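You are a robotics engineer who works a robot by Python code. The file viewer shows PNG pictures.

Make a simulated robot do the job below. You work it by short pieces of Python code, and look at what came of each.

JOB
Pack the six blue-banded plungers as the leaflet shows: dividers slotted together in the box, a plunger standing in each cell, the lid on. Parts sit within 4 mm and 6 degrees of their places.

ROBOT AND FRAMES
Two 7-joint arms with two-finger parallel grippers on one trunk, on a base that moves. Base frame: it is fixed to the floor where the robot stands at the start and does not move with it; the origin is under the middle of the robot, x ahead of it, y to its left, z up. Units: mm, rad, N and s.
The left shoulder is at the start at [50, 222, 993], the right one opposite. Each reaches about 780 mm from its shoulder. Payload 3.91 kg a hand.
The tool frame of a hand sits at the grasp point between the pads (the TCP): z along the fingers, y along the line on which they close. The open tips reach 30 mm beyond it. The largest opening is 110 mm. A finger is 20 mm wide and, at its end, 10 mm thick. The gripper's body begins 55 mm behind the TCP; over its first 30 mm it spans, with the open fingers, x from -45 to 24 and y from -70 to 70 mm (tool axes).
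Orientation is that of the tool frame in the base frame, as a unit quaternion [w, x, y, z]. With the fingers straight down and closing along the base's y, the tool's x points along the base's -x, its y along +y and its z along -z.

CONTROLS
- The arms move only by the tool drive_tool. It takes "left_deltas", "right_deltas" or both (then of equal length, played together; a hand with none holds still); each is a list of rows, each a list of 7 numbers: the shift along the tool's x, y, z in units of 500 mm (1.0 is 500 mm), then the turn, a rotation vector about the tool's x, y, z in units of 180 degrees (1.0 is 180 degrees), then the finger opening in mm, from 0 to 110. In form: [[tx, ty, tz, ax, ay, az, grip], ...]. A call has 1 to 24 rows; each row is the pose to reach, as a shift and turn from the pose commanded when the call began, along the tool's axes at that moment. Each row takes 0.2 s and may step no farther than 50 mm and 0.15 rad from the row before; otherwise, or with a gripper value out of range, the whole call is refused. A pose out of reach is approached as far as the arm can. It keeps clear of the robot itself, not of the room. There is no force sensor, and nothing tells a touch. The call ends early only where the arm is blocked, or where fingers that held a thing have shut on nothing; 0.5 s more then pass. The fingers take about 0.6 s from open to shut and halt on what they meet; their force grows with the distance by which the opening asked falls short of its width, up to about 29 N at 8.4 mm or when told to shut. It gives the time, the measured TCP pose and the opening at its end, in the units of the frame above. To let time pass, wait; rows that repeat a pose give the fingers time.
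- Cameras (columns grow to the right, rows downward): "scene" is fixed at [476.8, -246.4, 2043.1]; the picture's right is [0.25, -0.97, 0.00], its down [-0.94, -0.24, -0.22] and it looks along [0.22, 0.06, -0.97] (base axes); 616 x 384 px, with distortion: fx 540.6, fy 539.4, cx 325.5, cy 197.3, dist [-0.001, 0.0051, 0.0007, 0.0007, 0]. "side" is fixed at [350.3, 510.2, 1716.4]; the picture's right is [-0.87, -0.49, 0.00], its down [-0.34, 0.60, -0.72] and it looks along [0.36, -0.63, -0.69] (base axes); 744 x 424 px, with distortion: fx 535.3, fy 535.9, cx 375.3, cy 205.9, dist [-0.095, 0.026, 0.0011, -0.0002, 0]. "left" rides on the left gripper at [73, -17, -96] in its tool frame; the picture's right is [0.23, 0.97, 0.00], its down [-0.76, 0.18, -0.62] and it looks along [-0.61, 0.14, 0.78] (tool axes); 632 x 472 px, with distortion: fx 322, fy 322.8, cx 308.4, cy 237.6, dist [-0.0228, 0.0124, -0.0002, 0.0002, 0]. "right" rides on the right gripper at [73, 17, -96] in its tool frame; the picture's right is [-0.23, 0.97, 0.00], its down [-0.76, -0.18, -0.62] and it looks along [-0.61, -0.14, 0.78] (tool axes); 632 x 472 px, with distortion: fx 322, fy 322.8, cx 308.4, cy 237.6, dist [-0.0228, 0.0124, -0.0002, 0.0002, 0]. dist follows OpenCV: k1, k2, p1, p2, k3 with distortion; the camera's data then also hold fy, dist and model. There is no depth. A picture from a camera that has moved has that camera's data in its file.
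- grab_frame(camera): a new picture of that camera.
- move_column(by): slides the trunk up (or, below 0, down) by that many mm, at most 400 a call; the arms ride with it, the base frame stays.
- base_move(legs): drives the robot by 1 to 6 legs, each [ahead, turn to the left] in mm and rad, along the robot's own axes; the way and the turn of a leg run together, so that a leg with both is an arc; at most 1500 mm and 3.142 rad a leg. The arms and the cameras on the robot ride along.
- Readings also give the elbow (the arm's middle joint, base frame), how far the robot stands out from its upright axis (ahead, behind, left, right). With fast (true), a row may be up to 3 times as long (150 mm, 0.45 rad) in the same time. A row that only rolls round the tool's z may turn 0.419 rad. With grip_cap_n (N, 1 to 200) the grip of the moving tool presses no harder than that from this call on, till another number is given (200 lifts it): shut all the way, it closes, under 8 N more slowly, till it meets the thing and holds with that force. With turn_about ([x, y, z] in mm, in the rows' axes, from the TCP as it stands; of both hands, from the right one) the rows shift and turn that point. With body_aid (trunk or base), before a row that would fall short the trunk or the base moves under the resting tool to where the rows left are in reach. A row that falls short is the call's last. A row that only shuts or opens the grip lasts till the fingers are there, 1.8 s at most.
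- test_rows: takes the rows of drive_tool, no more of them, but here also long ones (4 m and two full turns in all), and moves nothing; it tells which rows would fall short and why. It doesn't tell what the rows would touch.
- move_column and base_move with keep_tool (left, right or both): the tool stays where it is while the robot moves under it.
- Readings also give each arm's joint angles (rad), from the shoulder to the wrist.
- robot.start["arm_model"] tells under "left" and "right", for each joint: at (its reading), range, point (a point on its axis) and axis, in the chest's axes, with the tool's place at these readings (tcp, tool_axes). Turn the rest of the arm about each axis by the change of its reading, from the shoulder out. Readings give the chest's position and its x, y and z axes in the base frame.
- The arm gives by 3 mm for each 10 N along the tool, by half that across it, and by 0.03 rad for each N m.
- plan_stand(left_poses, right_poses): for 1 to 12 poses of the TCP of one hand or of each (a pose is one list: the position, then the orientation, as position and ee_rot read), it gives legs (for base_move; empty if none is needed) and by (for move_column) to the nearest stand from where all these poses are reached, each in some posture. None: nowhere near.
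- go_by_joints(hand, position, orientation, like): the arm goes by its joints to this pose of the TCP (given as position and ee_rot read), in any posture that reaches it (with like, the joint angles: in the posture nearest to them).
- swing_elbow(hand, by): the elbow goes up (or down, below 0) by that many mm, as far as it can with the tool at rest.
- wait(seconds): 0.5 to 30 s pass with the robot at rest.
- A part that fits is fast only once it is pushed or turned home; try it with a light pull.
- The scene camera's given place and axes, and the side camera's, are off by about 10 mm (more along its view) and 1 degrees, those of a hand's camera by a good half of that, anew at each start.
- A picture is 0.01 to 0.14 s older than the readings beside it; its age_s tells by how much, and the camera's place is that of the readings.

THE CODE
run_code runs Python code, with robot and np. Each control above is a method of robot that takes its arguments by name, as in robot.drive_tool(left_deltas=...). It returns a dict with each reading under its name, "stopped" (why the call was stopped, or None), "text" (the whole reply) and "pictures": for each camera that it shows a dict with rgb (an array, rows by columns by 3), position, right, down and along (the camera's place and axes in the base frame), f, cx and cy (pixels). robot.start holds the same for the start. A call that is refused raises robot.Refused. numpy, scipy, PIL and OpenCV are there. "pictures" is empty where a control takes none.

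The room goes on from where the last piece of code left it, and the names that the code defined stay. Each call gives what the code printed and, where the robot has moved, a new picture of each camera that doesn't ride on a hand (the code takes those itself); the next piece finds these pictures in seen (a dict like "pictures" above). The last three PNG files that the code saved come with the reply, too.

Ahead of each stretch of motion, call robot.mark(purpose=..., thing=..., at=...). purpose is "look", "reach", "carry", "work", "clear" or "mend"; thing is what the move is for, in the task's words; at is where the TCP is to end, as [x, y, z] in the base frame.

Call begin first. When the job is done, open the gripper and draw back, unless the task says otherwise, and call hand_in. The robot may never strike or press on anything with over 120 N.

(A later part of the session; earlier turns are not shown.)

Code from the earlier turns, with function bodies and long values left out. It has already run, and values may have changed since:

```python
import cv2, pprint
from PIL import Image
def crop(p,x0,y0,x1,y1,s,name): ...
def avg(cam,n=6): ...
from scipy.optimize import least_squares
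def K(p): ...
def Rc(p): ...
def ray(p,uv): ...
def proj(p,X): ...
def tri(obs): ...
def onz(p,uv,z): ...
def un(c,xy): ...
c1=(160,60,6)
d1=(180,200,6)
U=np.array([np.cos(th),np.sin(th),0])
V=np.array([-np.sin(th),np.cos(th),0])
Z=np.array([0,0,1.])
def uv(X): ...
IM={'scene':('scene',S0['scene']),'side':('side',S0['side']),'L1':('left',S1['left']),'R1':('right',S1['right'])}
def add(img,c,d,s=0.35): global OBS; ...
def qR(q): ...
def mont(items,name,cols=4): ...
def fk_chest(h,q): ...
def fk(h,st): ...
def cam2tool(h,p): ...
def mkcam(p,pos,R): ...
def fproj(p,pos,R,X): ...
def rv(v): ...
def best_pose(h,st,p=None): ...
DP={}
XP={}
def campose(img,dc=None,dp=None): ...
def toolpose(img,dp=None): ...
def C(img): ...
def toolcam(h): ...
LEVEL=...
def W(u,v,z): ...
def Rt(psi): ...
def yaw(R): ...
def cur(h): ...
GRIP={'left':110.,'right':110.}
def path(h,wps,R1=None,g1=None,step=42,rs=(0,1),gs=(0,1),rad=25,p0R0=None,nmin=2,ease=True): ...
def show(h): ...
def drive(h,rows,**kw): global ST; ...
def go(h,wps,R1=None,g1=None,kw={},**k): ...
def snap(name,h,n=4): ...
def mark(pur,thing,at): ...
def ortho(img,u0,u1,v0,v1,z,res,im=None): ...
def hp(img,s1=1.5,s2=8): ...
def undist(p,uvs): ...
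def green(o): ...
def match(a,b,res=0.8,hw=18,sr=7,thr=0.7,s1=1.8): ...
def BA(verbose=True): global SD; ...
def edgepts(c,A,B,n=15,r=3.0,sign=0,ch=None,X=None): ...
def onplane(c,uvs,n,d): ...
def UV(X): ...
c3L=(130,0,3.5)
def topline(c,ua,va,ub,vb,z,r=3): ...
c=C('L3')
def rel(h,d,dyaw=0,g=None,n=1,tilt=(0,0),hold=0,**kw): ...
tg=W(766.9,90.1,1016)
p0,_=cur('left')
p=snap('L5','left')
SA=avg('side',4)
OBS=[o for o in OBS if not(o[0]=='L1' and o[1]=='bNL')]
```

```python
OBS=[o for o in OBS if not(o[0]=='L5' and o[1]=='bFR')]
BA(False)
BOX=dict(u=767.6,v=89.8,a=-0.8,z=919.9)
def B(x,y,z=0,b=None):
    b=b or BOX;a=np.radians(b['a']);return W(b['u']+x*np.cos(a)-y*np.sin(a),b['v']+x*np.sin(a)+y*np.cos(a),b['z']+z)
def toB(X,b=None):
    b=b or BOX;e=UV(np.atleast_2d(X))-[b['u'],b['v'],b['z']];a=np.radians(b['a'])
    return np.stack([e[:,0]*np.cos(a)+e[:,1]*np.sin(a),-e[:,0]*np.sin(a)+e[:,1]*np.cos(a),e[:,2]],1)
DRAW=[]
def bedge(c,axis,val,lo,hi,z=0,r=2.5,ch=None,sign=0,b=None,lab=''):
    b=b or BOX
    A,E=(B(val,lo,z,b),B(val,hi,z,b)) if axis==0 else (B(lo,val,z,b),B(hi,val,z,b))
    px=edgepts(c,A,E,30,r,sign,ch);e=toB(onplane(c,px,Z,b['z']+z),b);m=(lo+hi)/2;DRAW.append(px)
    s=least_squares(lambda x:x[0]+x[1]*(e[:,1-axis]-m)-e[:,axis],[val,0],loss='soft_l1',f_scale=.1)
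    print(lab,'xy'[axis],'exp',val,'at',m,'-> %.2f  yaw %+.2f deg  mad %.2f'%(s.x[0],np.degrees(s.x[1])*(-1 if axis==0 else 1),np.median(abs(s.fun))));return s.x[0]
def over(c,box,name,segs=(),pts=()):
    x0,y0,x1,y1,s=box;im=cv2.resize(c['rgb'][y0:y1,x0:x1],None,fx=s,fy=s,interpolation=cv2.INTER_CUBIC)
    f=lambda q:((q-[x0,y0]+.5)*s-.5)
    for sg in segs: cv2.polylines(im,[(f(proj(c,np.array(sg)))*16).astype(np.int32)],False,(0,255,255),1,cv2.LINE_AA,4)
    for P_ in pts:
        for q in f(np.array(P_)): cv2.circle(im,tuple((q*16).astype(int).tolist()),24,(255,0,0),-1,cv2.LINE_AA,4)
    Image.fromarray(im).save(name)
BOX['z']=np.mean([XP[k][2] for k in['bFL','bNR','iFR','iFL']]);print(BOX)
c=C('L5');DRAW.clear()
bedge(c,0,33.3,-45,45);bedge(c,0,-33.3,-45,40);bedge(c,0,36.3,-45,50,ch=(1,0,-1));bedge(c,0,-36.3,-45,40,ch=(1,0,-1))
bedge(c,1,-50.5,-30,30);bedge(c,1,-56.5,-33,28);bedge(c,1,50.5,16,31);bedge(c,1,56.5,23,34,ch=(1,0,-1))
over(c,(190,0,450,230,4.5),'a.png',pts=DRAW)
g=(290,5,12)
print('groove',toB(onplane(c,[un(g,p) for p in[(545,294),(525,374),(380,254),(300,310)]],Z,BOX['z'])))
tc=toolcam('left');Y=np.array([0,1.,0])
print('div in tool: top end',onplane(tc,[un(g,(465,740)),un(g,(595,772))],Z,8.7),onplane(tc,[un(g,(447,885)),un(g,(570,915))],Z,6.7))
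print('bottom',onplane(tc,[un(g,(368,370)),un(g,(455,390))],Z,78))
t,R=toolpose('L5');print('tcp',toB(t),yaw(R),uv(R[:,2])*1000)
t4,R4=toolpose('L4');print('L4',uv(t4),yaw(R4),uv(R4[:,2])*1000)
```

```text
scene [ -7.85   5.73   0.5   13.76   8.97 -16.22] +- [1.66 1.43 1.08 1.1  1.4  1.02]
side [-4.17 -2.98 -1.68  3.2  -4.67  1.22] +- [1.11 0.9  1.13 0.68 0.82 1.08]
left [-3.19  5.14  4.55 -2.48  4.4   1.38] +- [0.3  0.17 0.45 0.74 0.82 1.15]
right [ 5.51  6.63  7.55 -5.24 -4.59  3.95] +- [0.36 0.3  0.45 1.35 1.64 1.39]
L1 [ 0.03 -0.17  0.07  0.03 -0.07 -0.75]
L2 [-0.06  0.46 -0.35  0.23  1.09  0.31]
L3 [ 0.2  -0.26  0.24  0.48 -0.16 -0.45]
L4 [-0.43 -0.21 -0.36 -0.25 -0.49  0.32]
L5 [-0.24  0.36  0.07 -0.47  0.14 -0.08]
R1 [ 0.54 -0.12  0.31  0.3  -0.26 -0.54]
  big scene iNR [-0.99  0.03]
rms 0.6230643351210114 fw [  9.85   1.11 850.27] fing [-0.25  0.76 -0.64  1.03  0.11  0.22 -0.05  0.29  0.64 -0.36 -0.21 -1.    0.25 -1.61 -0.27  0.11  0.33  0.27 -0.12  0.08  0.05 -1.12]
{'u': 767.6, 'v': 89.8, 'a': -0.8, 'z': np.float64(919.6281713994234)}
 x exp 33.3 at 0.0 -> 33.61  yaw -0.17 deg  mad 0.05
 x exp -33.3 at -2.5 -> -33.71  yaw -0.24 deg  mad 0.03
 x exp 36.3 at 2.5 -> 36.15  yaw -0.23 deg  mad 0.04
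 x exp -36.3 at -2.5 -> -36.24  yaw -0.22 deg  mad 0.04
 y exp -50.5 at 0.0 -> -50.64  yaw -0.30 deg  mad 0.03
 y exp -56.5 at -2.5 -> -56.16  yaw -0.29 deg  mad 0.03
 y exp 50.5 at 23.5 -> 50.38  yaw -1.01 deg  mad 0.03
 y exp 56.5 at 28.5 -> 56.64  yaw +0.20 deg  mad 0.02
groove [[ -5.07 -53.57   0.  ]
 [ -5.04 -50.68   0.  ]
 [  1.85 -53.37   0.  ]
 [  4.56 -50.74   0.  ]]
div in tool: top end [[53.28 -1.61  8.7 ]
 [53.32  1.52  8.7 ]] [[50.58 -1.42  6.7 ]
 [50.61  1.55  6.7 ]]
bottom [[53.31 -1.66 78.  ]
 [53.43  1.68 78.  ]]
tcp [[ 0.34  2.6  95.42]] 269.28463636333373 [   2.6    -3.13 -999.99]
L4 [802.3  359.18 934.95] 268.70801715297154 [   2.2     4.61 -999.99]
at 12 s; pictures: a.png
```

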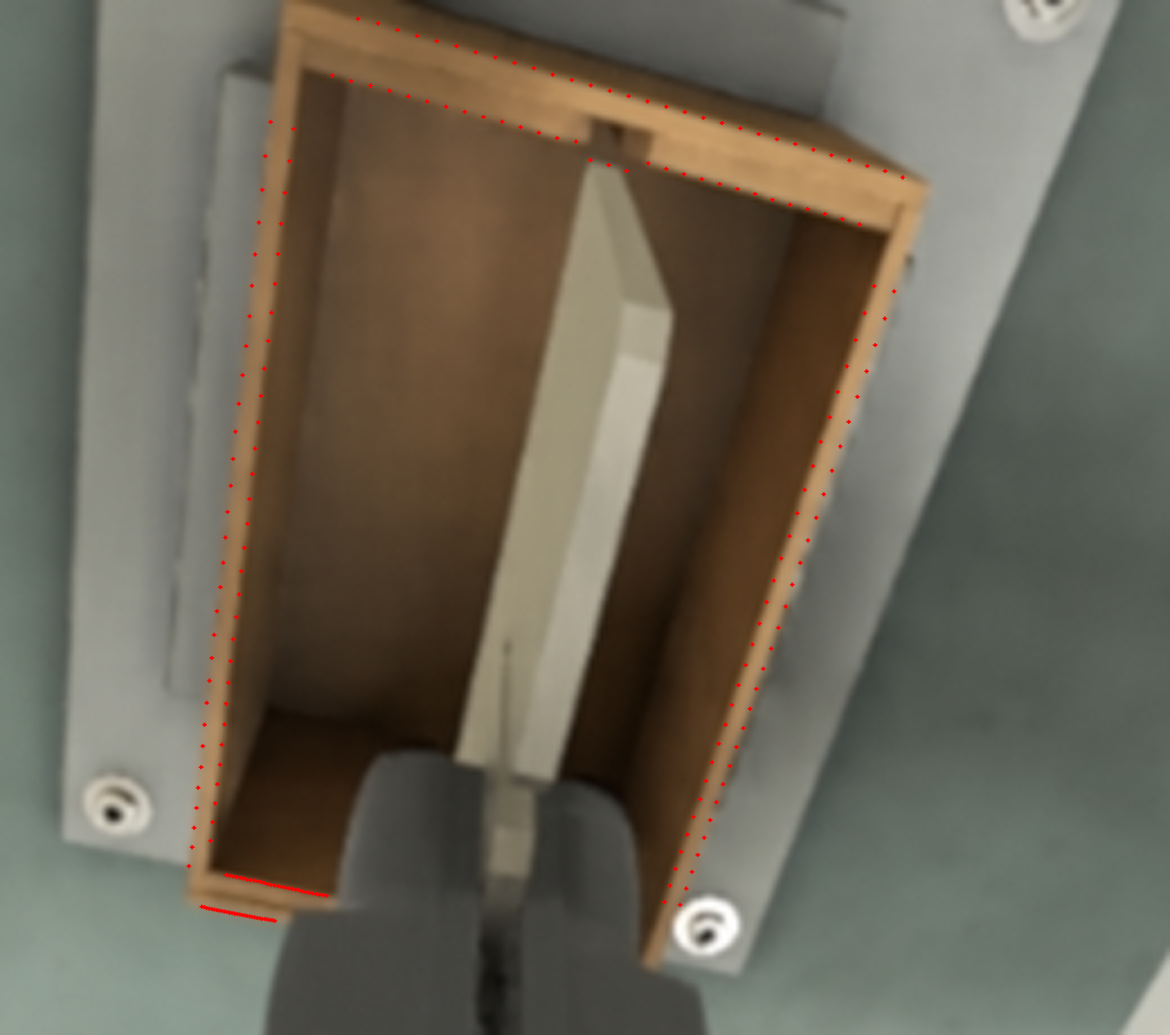

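```python
BOX.update(u=767.55,v=89.75,a=-1.03)
rel('left',(-0.5,-2.2,-16),-0.3,n=2)
p=snap('L6','left')
def boxfit(img,edges,r=3.5,b=None):
    """in-plane correction of the picture's pose so that the box's edges fit; returns the tool pose"""
    b=b or BOX;DRAW.clear()
    for it in range(2):
        c=C(img);E=[]
        for axis,val,lo,hi,z,ch,sg in edges:
            A,F=(B(val,lo,z,b),B(val,hi,z,b)) if axis==0 else (B(lo,val,z,b),B(hi,val,z,b))
            px=edgepts(c,A,F,max(6,int(abs(hi-lo)/2.5)),r if it==0 else 1.8,sg,ch);E.append((axis,val,toB(onplane(c,px,Z,b['z']+z),b)))
            if it: DRAW.append(px)
        t,R=toolpose(img);tb=toB(t,b)[0]
        def res(x): return [(e[:,0]+x[0]-x[2]/1000*(e[:,1]-tb[1])-val if ax==0 else e[:,1]+x[1]+x[2]/1000*(e[:,0]-tb[0])-val) for ax,val,e in E]
        s=least_squares(lambda x:np.concatenate(res(x)+[x*0.02]),[0,0,0.],loss='soft_l1',f_scale=.1)
        d=DP.get(img,np.zeros(6)).copy();d[:3]+=B(s.x[0],s.x[1],0,b)-B(0,0,0,b);d[5]+=s.x[2];DP[img]=d
    t,R=toolpose(img);print('corr',DP[img],'edge res',[round(float(np.median(e)),2) for e in res(s.x)]);print('tcp in box',toB(t,b)[0],'yaw rel %.2f'%(yaw(R)-b['a']),'tilt',uv(R[:,2])[:2]*1000)
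    return t,R
RB=(1,0,-1)
E1=[(0,33.65,-45,35,0,None,0),(0,-33.65,-45,25,0,None,0),(0,36.2,-45,45,0,RB,0),(0,-36.2,-45,25,0,RB,0),(1,-50.6,-30,30,0,None,0),(1,-56.15,-33,25,0,None,0),(1,50.5,20,31,0,None,0)]
t,R=boxfit('L6',E1,2.2)
print('bottom corners',toB([t+R@[53.35,0,80],t+R@[-52.9,0,80]]))
over(C('L6'),(190,0,450,230,4.5),'a.png',pts=DRAW)
```

```text
left uvz [ 767.11   88.77 1000.49] yaw 269.16 tilt(mrad u,v) [ 1.36 -2.76] w 2.0 q [2.072, 0.353, -1.936, 1.791, -1.14, 1.312, -0.293] elb [ 674.  354. 1255.] chest [368.6, -45.4, 1124.8] stopped None t 13.3
corr [0.11 0.17 0.   0.   0.   2.07] edge res [0.05, -0.06, 0.05, -0.06, -0.04, 0.01, 0.16]
tcp in box [-0.4  -0.52 80.89] yaw rel 270.29 tilt [ 1.87 -2.74]
bottom corners [[  0.02 -54.08   1.03]
 [ -0.52  52.17   0.74]]
at 13 s; pictures: scene, side, a.png
```

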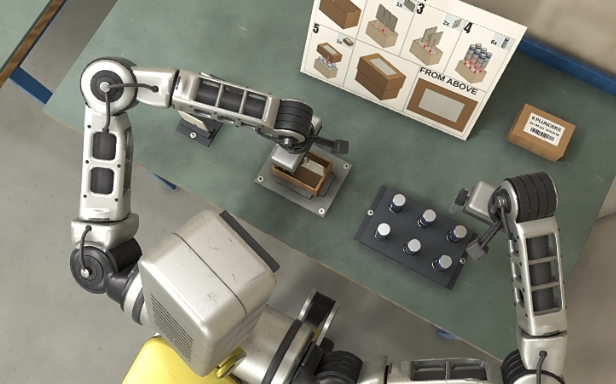

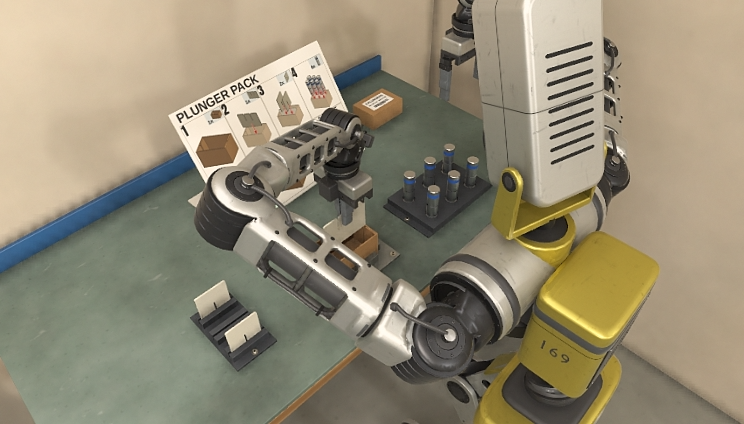

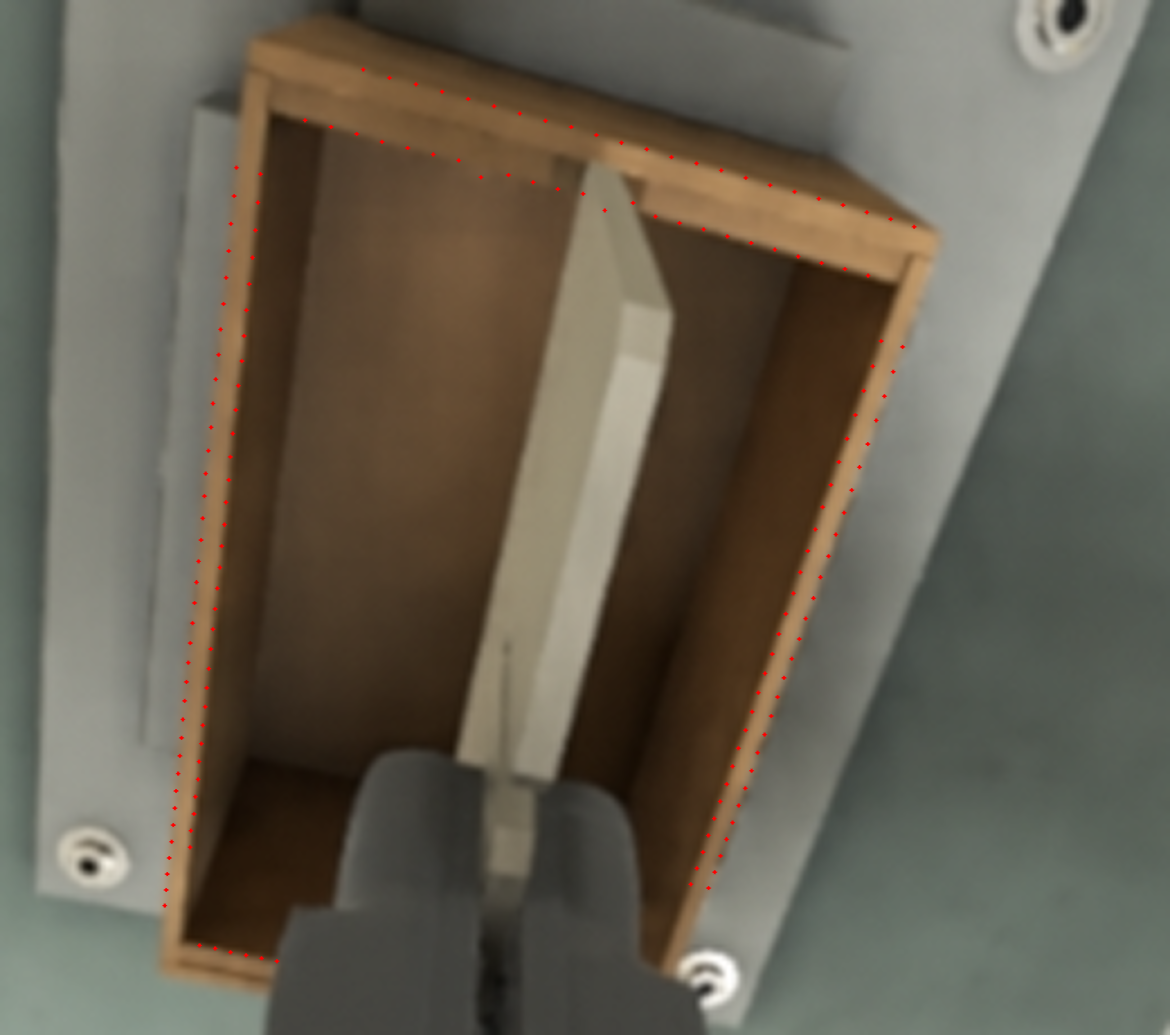

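```python
p_,R=cur('left')
def relrows(h,steps,g=None):
    p,R=cur(h);rows=[]
    for s in steps:
        d=s[0];dy=s[1] if len(s)>1 else 0;tl=s[2] if len(s)>2 else (0,0);gg=s[3] if len(s)>3 else (GRIP[h] if g is None else g)
        w=R.T@(np.radians(dy)*Z+tl[0]/1000*U+tl[1]/1000*V);rows.append([*map(float,R.T@W(*d)/500),*map(float,w/np.pi),float(gg)])
    return rows
drive('left',relrows('left',[((0.25,0.45,-z),-0.15,(4.5,0)) for z in(2,7,14,23,33,43)]))
p=snap('L7','left')
E2=[(0,33.65,-45,35,0,None,0),(0,-33.65,-45,0,0,None,0),(0,36.2,-45,45,0,RB,0),(0,-36.2,-45,0,0,RB,0),(1,-50.6,-30,30,0,None,0),(1,-56.15,-33,25,0,None,0),(1,50.5,20,31,0,None,0)]
t,R=boxfit('L7',E2,2.5)
print('bottom corners',toB([t+R@[53.35,0,80],t+R@[-52.9,0,80]]))
over(C('L7'),(160,0,480,290,4),'a.png',pts=DRAW)
```

```text
left uvz [766.86  88.05 957.97] yaw 268.84 tilt(mrad u,v) [-0.58  1.15] w 2.0 q [1.995, 0.335, -1.984, 1.808, -1.225, 1.239, -0.264] elb [ 684.  349. 1235.] chest [368.7, -45.4, 1124.8] stopped None t 14.9
corr [0.89 0.69 0.   0.   0.   3.94] edge res [0.1, -0.37, 0.07, -0.29, -0.08, 0.02, 0.4]
tcp in box [ 0.25 -0.44 38.16] yaw rel 270.10 tilt [-0.46  1.31]
bottom corners [[  0.3  -53.68 -41.91]
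 [  0.11  52.57 -41.77]]
at 15 s; pictures: scene, side, a.png
```

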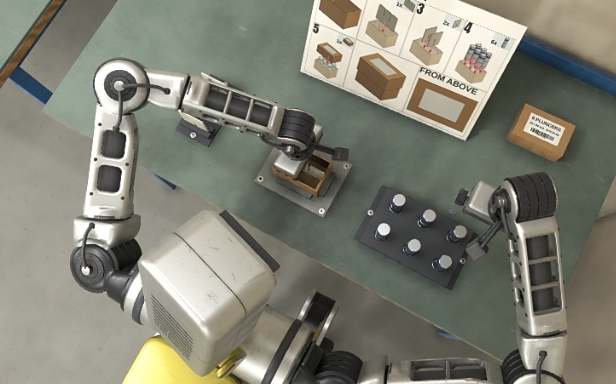

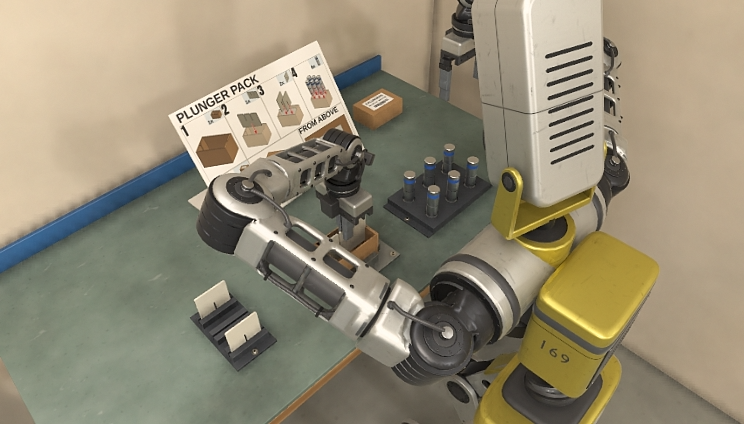

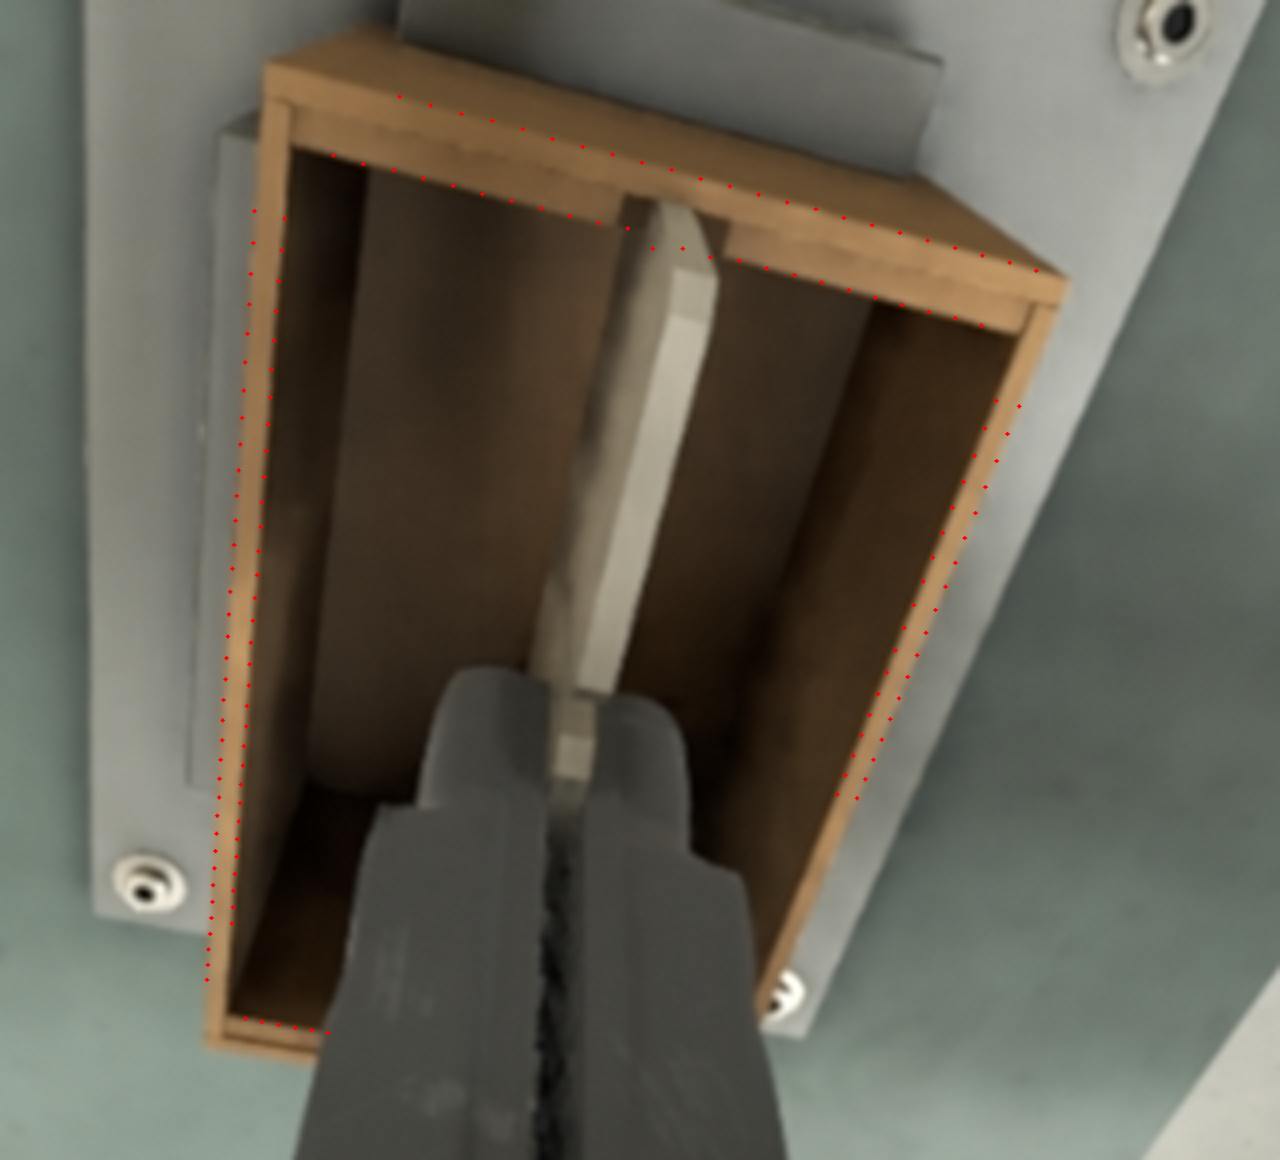

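```python
c=C('L7');nb=B(0,1)-B(0,0)
print('floor',toB(onplane(c,[un((160,0,4),(309,774))],nb,B(0,50.5)@nb)))
drive('left',relrows('left',[((0.2,0.5,-z),0) for z in(8,15,19,21.5)]))
p=snap('L8','left')
t,R=boxfit('L8',E2,3)
over(C('L8'),(160,0,480,290,4),'a.png',pts=DRAW)
```

```text
floor [[ 33.05  50.5  -61.95]]
left uvz [767.85  87.76 937.48] yaw 268.94 tilt(mrad u,v) [-0.43  2.03] w 2.0 q [1.96, 0.326, -2.009, 1.808, -1.264, 1.206, -0.251] elb [ 689.  349. 1228.] chest [368.6, -45.4, 1124.8] stopped None t 15.9
corr [0.19 1.26 0.   0.   0.   1.04] edge res [-0.02, 0.04, -0.11, 0.22, -0.0, 0.03, -0.71]
tcp in box [ 0.31 -0.51 17.9 ] yaw rel 270.01 tilt [-0.72  2.77]
at 16 s; pictures: scene, side, a.png
```

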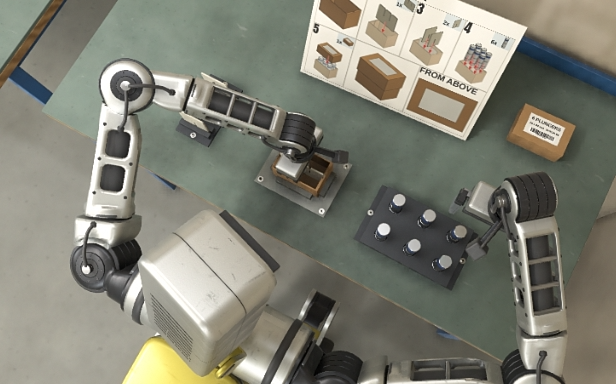

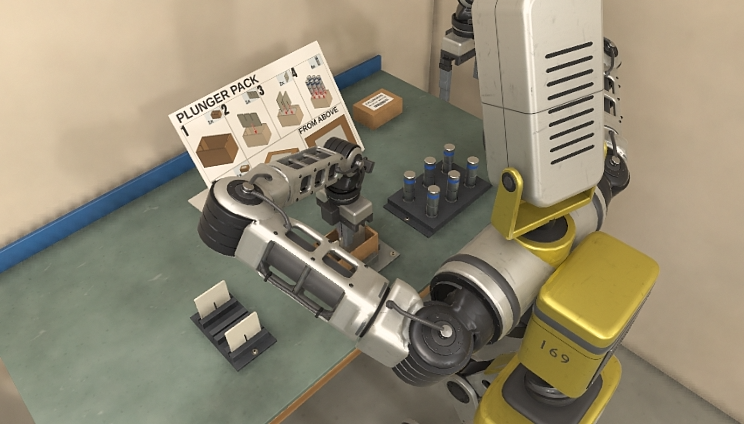

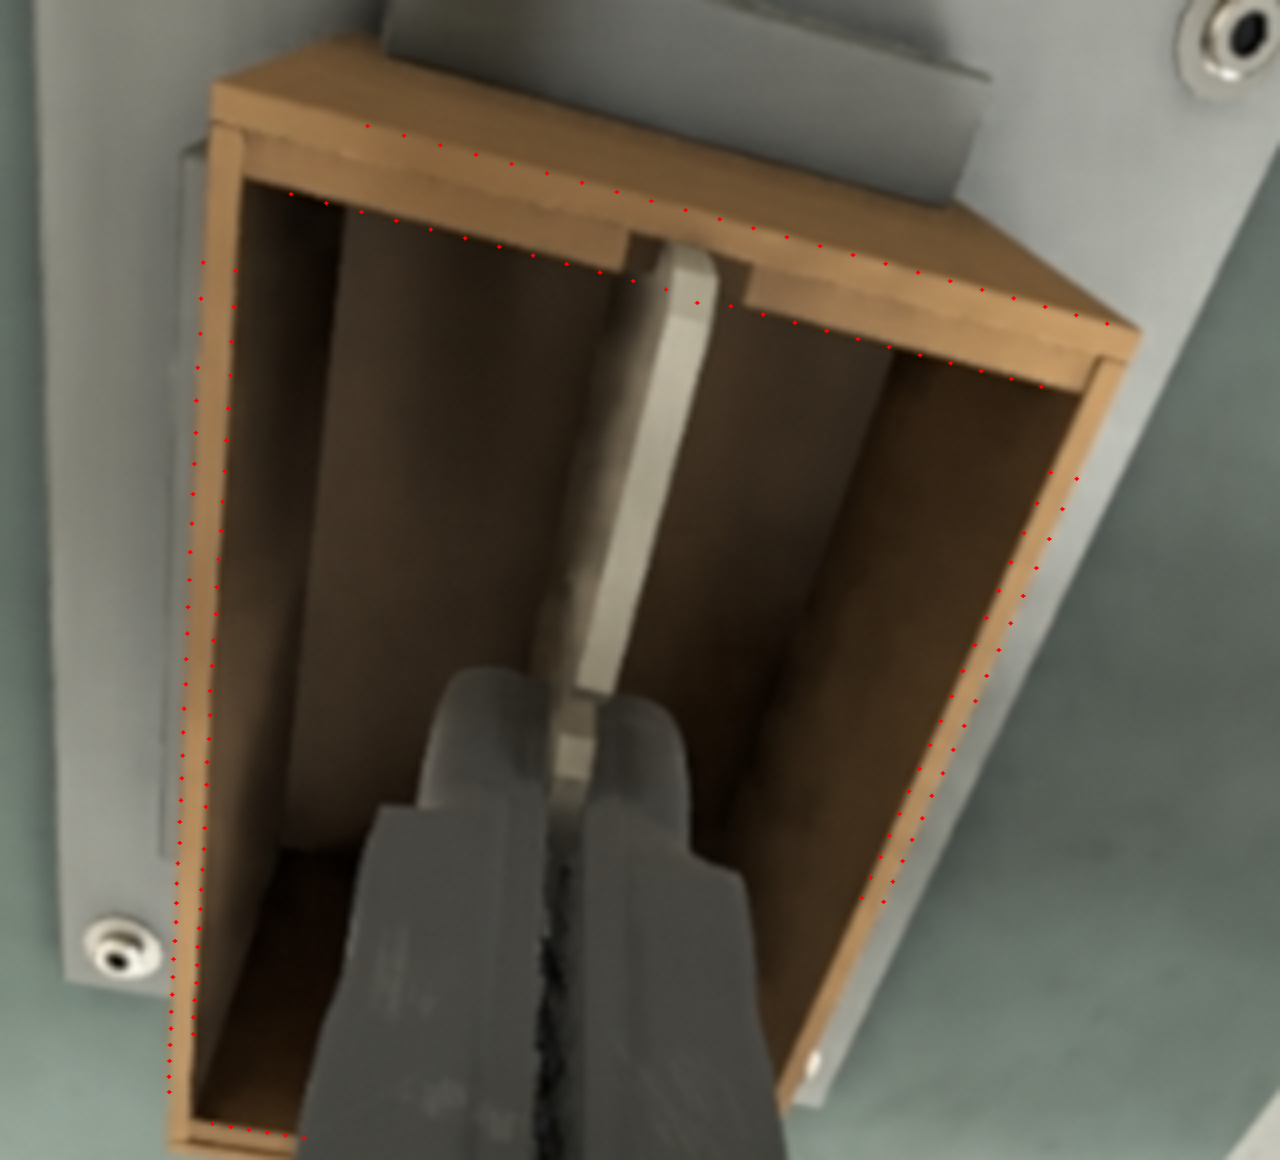

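```python
p0,R0=cur('left')
mark('clear','long divider',p0+55*Z)
drive('left',relrows('left',[((0,0,0),)],20))
tg=W(752.57,375.2,935)
mark('reach','short divider',tg)
go('left',[p0+75*Z,tg+75*Z,tg],Rt(268.95),20,step=40,rad=40)
p=snap('L9','left');crop(p,130,0,480,340,3.5,'a.png')
```

```text
left uvz [768.11  87.98 937.29] yaw 269.06 tilt(mrad u,v) [-1.11  4.35] w 19.9 q [1.958, 0.325, -2.011, 1.806, -1.265, 1.206, -0.248] elb [ 688.  348. 1224.] chest [368.7, -45.4, 1124.7] stopped None t 16.5
left uvz [753.06 376.5  931.56] yaw 268.83 tilt(mrad u,v) [ 0.41 -0.7 ] w 19.9 q [2.079, 1.234, -2.169, 1.993, -1.47, 1.4, -0.892] elb [ 520.  543. 1167.] chest [369.1, -44.5, 1122.3] stopped None t 19.4
at 19 s; pictures: scene, side, a.png
```

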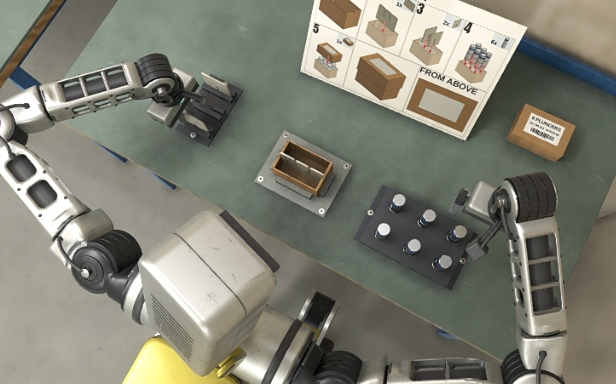

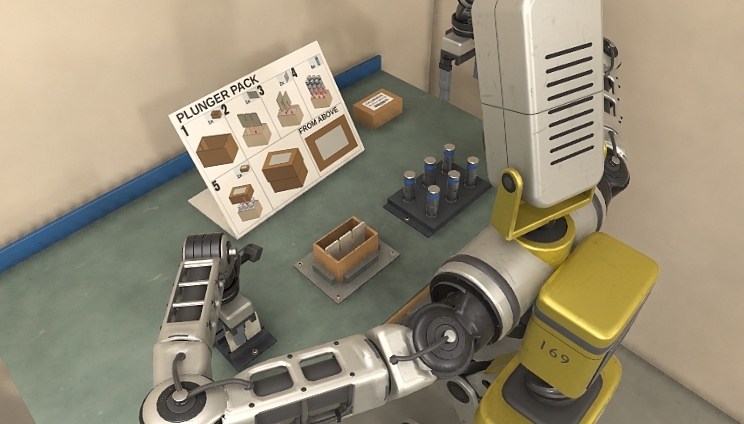

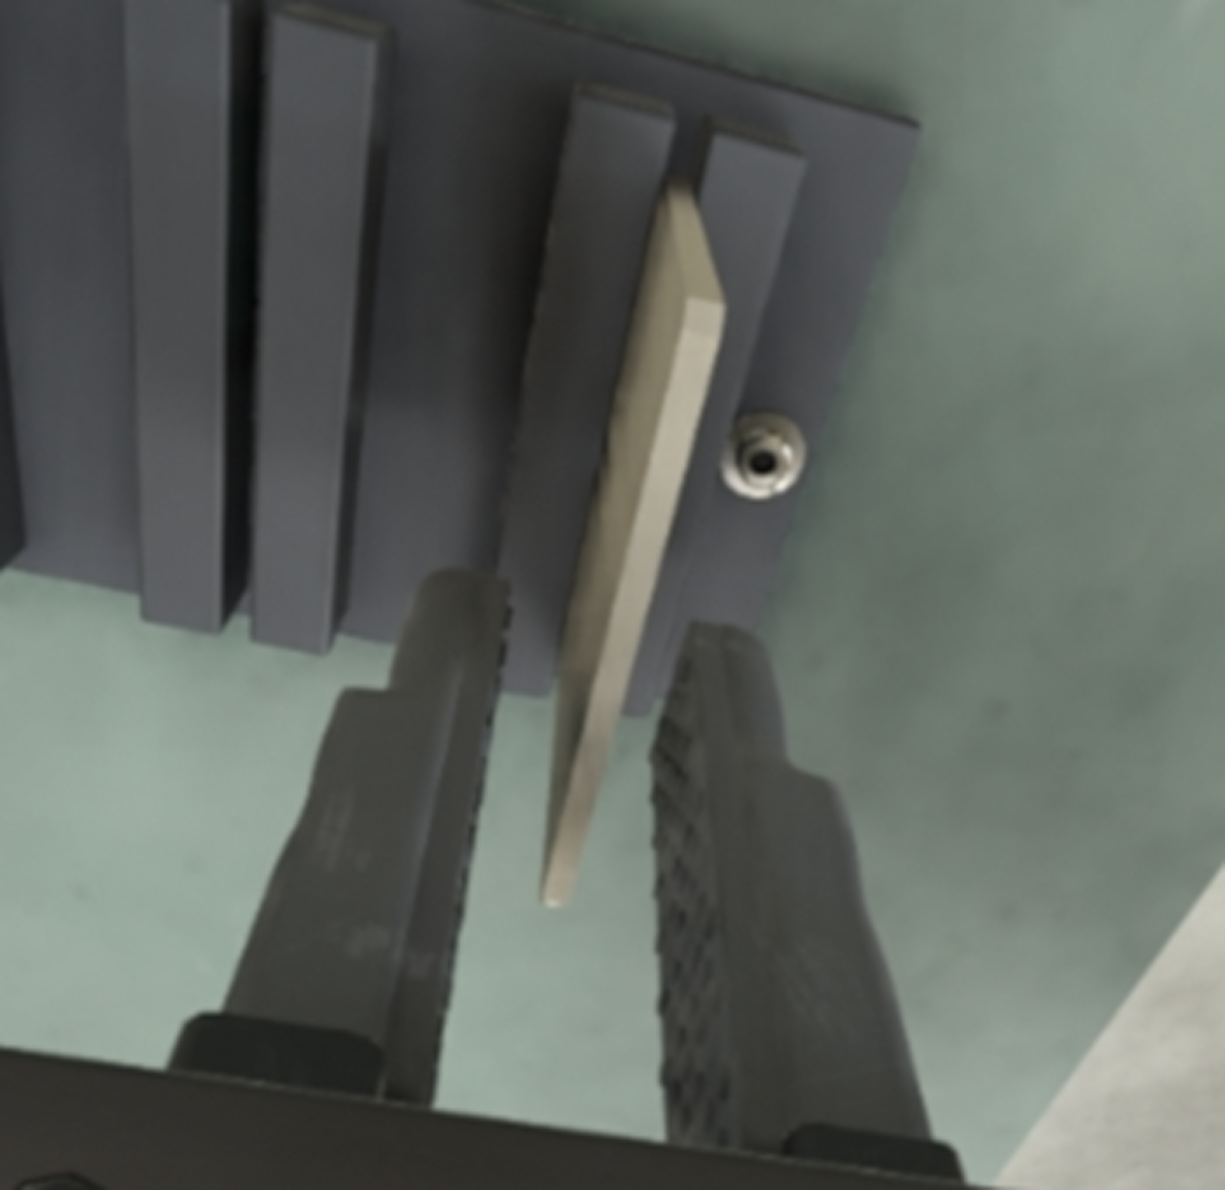

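```python
def held(img,zt,xa=45,xb=15):
    h=IM[img][0];tc=toolcam(h);tc['rgb']=IM[img][1]['rgb'];fs=[]
    for o in(-1.5,1.5):
        e=onplane(tc,edgepts(tc,[xa,o,zt],[xb,o,zt],30,4,-1 if o<0 else 1),Z,zt)
        s=least_squares(lambda x:x[0]+x[1]*e[:,0]-e[:,1],[o,0],loss='soft_l1',f_scale=.1);fs.append(s.x)
    print('y at x=0',fs[0][0],fs[1][0],'slope deg',np.degrees([f[1] for f in fs]));return np.mean(fs,0)
t,R=toolpose('L9');zt=t[2]-928.2
f=held('L9',zt,45,0)
print(onplane(toolcam('left'),[un(c3L,q) for q in[(706,301),(699,336),(555,907)]],Z,zt))
if abs(f[0])<2:
    rel('left',(-f[0],0,0),0,g=0,hold=1)
    p=snap('L10','left');held('L10',zt);crop(p,130,0,480,340,3.5,'a.png')
```

```text
y at x=0 -1.3741138573046419 1.635310826467715 slope deg [-0.03  0.18]
[[ 49.78  -0.1    3.06]
 [ 47.17   0.06   3.06]
 [-14.85   0.4    3.06]]
left uvz [752.48 375.85 931.55] yaw 268.84 tilt(mrad u,v) [ 0.33 -0.41] w 2.1 q [2.08, 1.234, -2.169, 1.995, -1.468, 1.401, -0.89] elb [ 523.  543. 1170.] chest [369.1, -44.5, 1122.3] stopped None t 20.1
y at x=0 -1.7312658488704313 1.4145676222741168 slope deg [0.12 0.1 ]
at 20 s; pictures: scene, side, a.png
```

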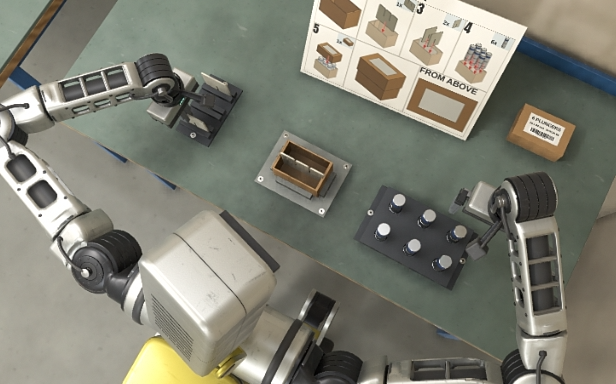

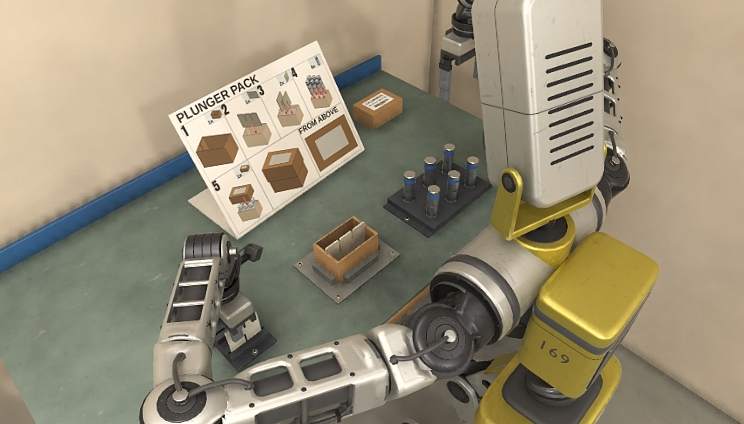

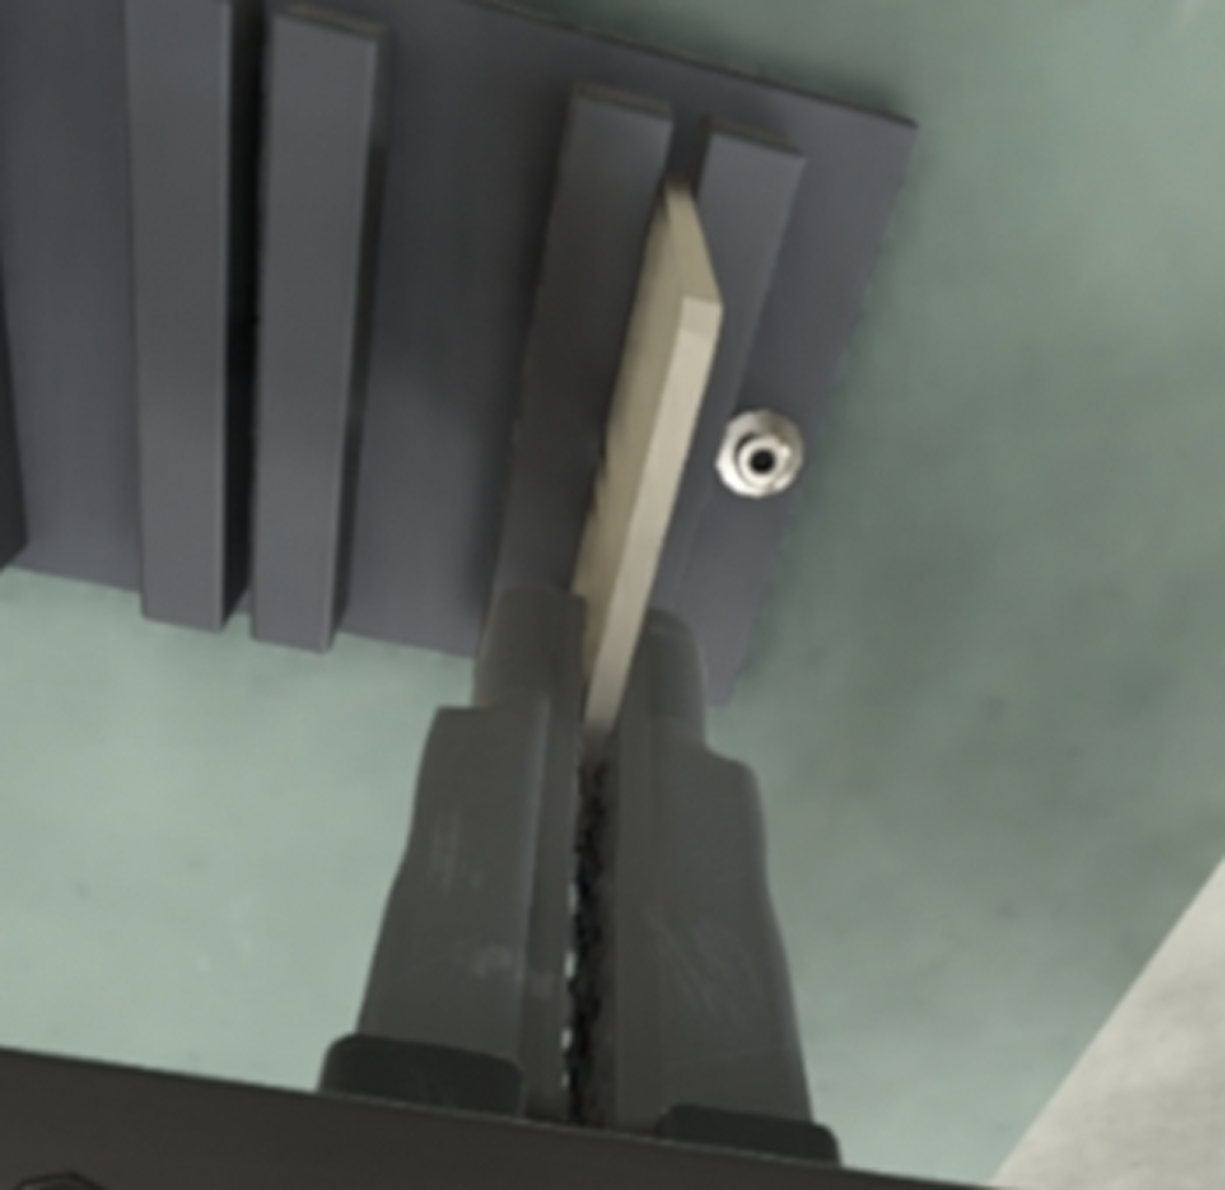

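```python
tg=B(16.15,-17.6,94.5)
mark('carry','short divider',B(16.15,-17.6,14.5))
p0,_=cur('left')
go('left',[p0+95*Z,tg+28*Z,tg],Rt(178.97),step=40,rad=45,rs=(.12,.88))
p=snap('L11','left')
E3=[(0,-33.65,-45,45,0,None,0),(0,-36.2,-50,50,0,None,0),(1,-50.6,-30,30,0,None,0),(1,-56.15,-33,33,0,RB,0),(1,50.6,-30,30,0,None,0),(1,56.15,-33,33,0,RB,0),(0,33.65,5,45,0,None,0),(0,36.2,5,50,0,RB,0)]
t,R=boxfit('L11',E3,2.5)
over(C('L11'),(220,0,500,230,4.5),'a.png',pts=DRAW)
```

```text
left uvz [ 784.77   71.31 1017.23] yaw 178.95 tilt(mrad u,v) [ 0.1  -2.43] w 2.1 q [1.969, 0.314, -1.778, 1.662, -1.199, 1.464, -1.874] elb [ 685.  341. 1230.] chest [369.0, -45.1, 1123.3] stopped None t 23.6
corr [0.48 0.86 0.   0.   0.   0.64] edge res [0.05, 0.0, 0.09, -0.12, -0.15, 0.29, -0.13, -0.07]
tcp in box [ 17.32 -16.95  97.39] yaw rel 180.03 tilt [ 0.47 -1.78]
at 24 s; pictures: scene, side, a.png
```

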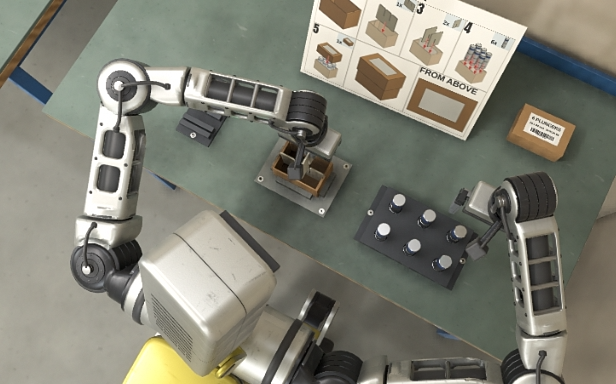

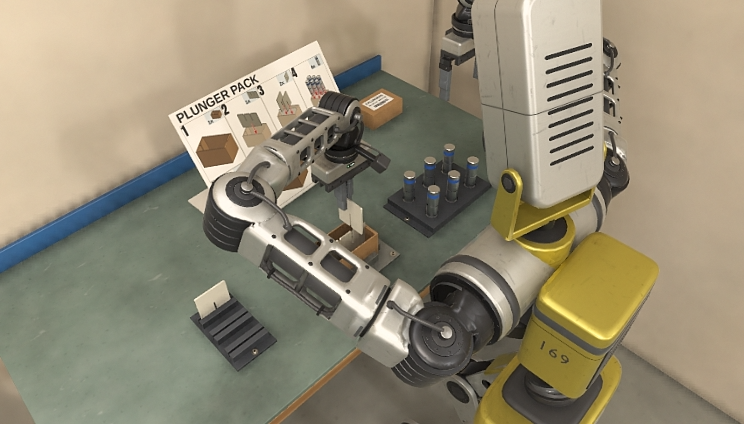

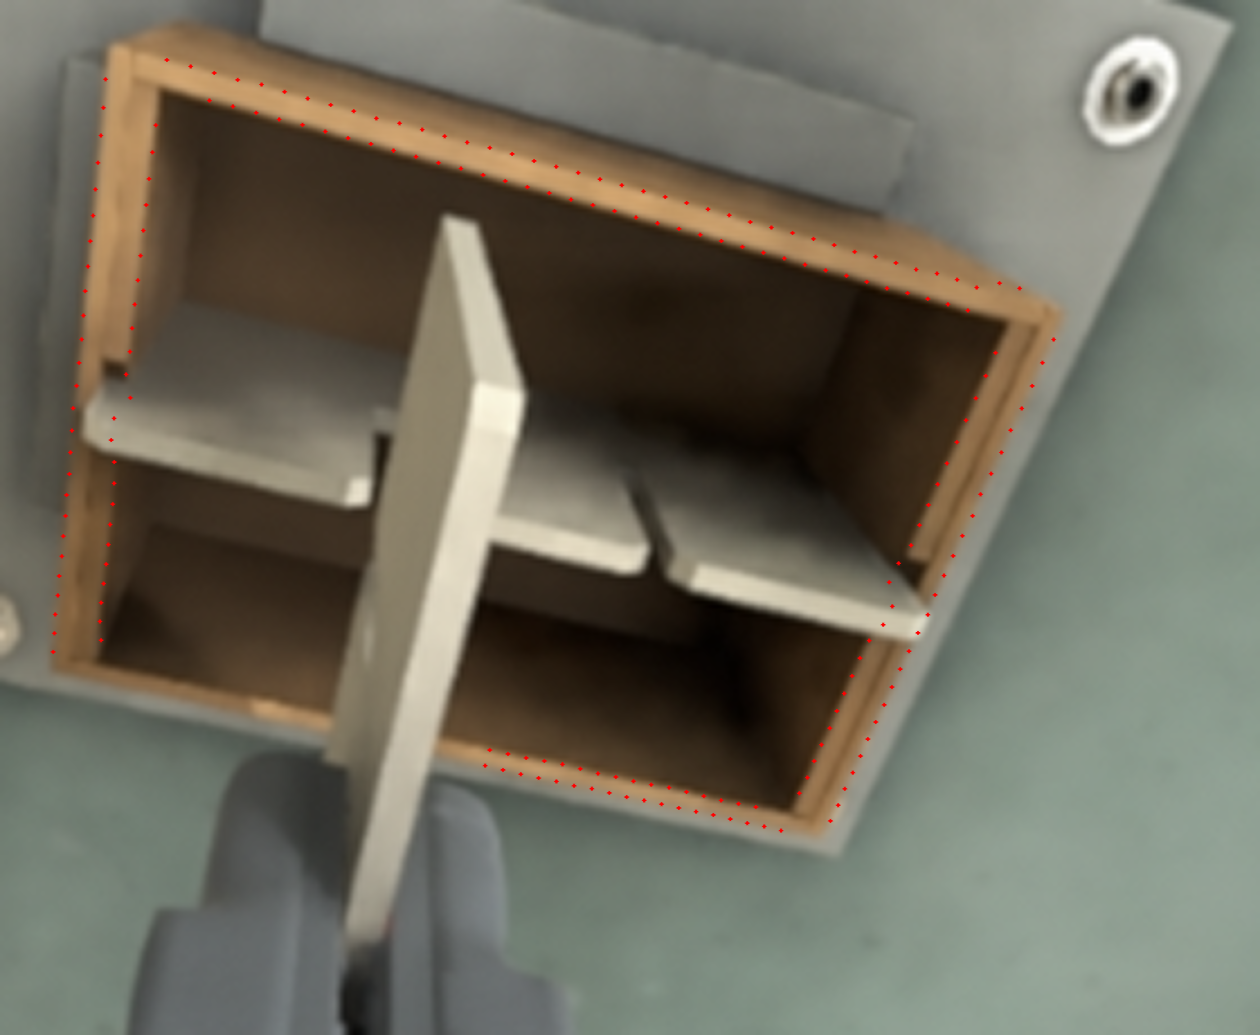

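```python
g=(220,0,4.5);c=C('L11')
bedge(c,0,1.5,-48,-24,11.3);bedge(c,0,1.5,24,48,11.3);bedge(c,0,-1.5,24,48,11.3)
print(toB(onplane(c,[un(g,q) for q in[(349,491),(690,577),(633,556),(912,622)]],Z,BOX['z']+11.3)))
print(toB(onplane(c,[un(g,q) for q in[(371,490),(672,566),(648,553)]],Z,BOX['z']+9.3)))
print('bottom in tool',onplane(tc,[un(g,q) for q in[(443,213),(477,222),(325,763)]],Z,74.5))
print(toB([t+R@[49.15,0,76.3],t+R@[16.15,0,76.3],t+R@[-16.85,0,76.3]]))
crop(c,285,75,385,145,12,'a.png')
```

```text
x exp 1.5 at -36.0 -> 1.98  yaw +0.03 deg  mad 0.02
 x exp 1.5 at 36.0 -> 2.13  yaw +0.42 deg  mad 0.04
 x exp -1.5 at 36.0 -> -1.28  yaw -0.04 deg  mad 0.04
[[  0.11 -21.96  11.3 ]
 [  0.61  21.01  11.3 ]
 [ -0.23  13.35  11.3 ]
 [ -0.43  50.16  11.3 ]]
[[ -0.01 -19.34   9.3 ]
 [  0.42  18.92   9.3 ]
 [ -0.42  15.5    9.3 ]]
bottom in tool [[ 49.12  -1.7   74.5 ]
 [ 49.13   1.81  74.5 ]
 [-12.21  -1.41  74.5 ]]
[[-31.79 -17.11  21.06]
 [  1.21 -17.09  21.08]
 [ 34.21 -17.07  21.09]]
at 24 s; pictures: a.png
```

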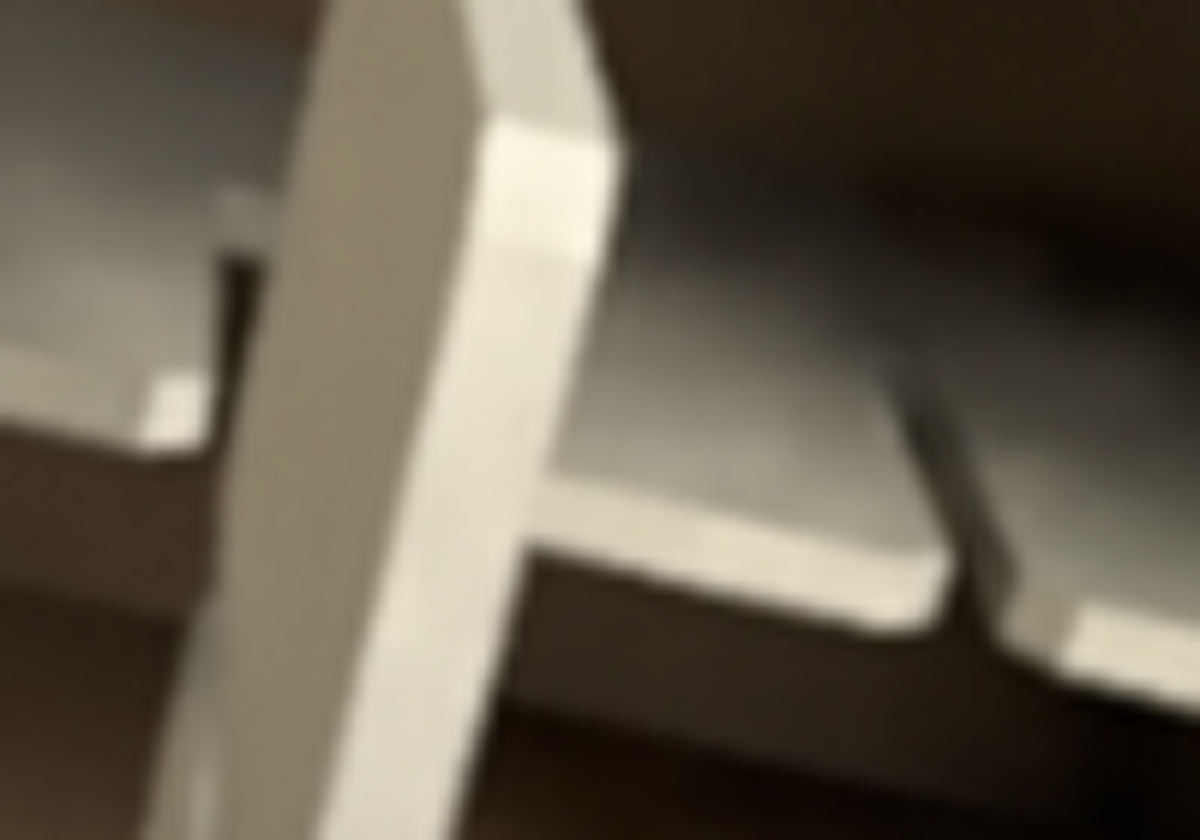

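```python
drive('left',relrows('left',[((-0.85,-0.2,-z),0,(1.5,0)) for z in(6,12,19)]))
p=snap('L12','left')
t,R=boxfit('L12',E3,2.5)
print(toB([t+R@[49.15,0,76.3],t+R@[16.15,0,76.3],t+R@[-16.85,0,76.3]]))
over(C('L12'),(200,0,520,260,4),'a.png')
```

```text
left uvz [783.52  71.81 997.37] yaw 178.99 tilt(mrad u,v) [-0.37 -2.89] w 2.1 q [1.936, 0.316, -1.799, 1.684, -1.234, 1.428, -1.857] elb [ 693.  339. 1221.] chest [369.1, -45.1, 1123.3] stopped None t 24.6
corr [-0.08  0.69  0.    0.    0.    4.42] edge res [-0.03, -0.11, -0.23, -0.44, 0.15, 0.76, 0.14, 0.28]
tcp in box [ 15.72 -17.08  78.07] yaw rel 180.25 tilt [-0.04 -1.83]
[[-33.43 -17.44   1.77]
 [ -0.43 -17.29   1.77]
 [ 32.57 -17.14   1.77]]
at 25 s; pictures: scene, side, a.png
```

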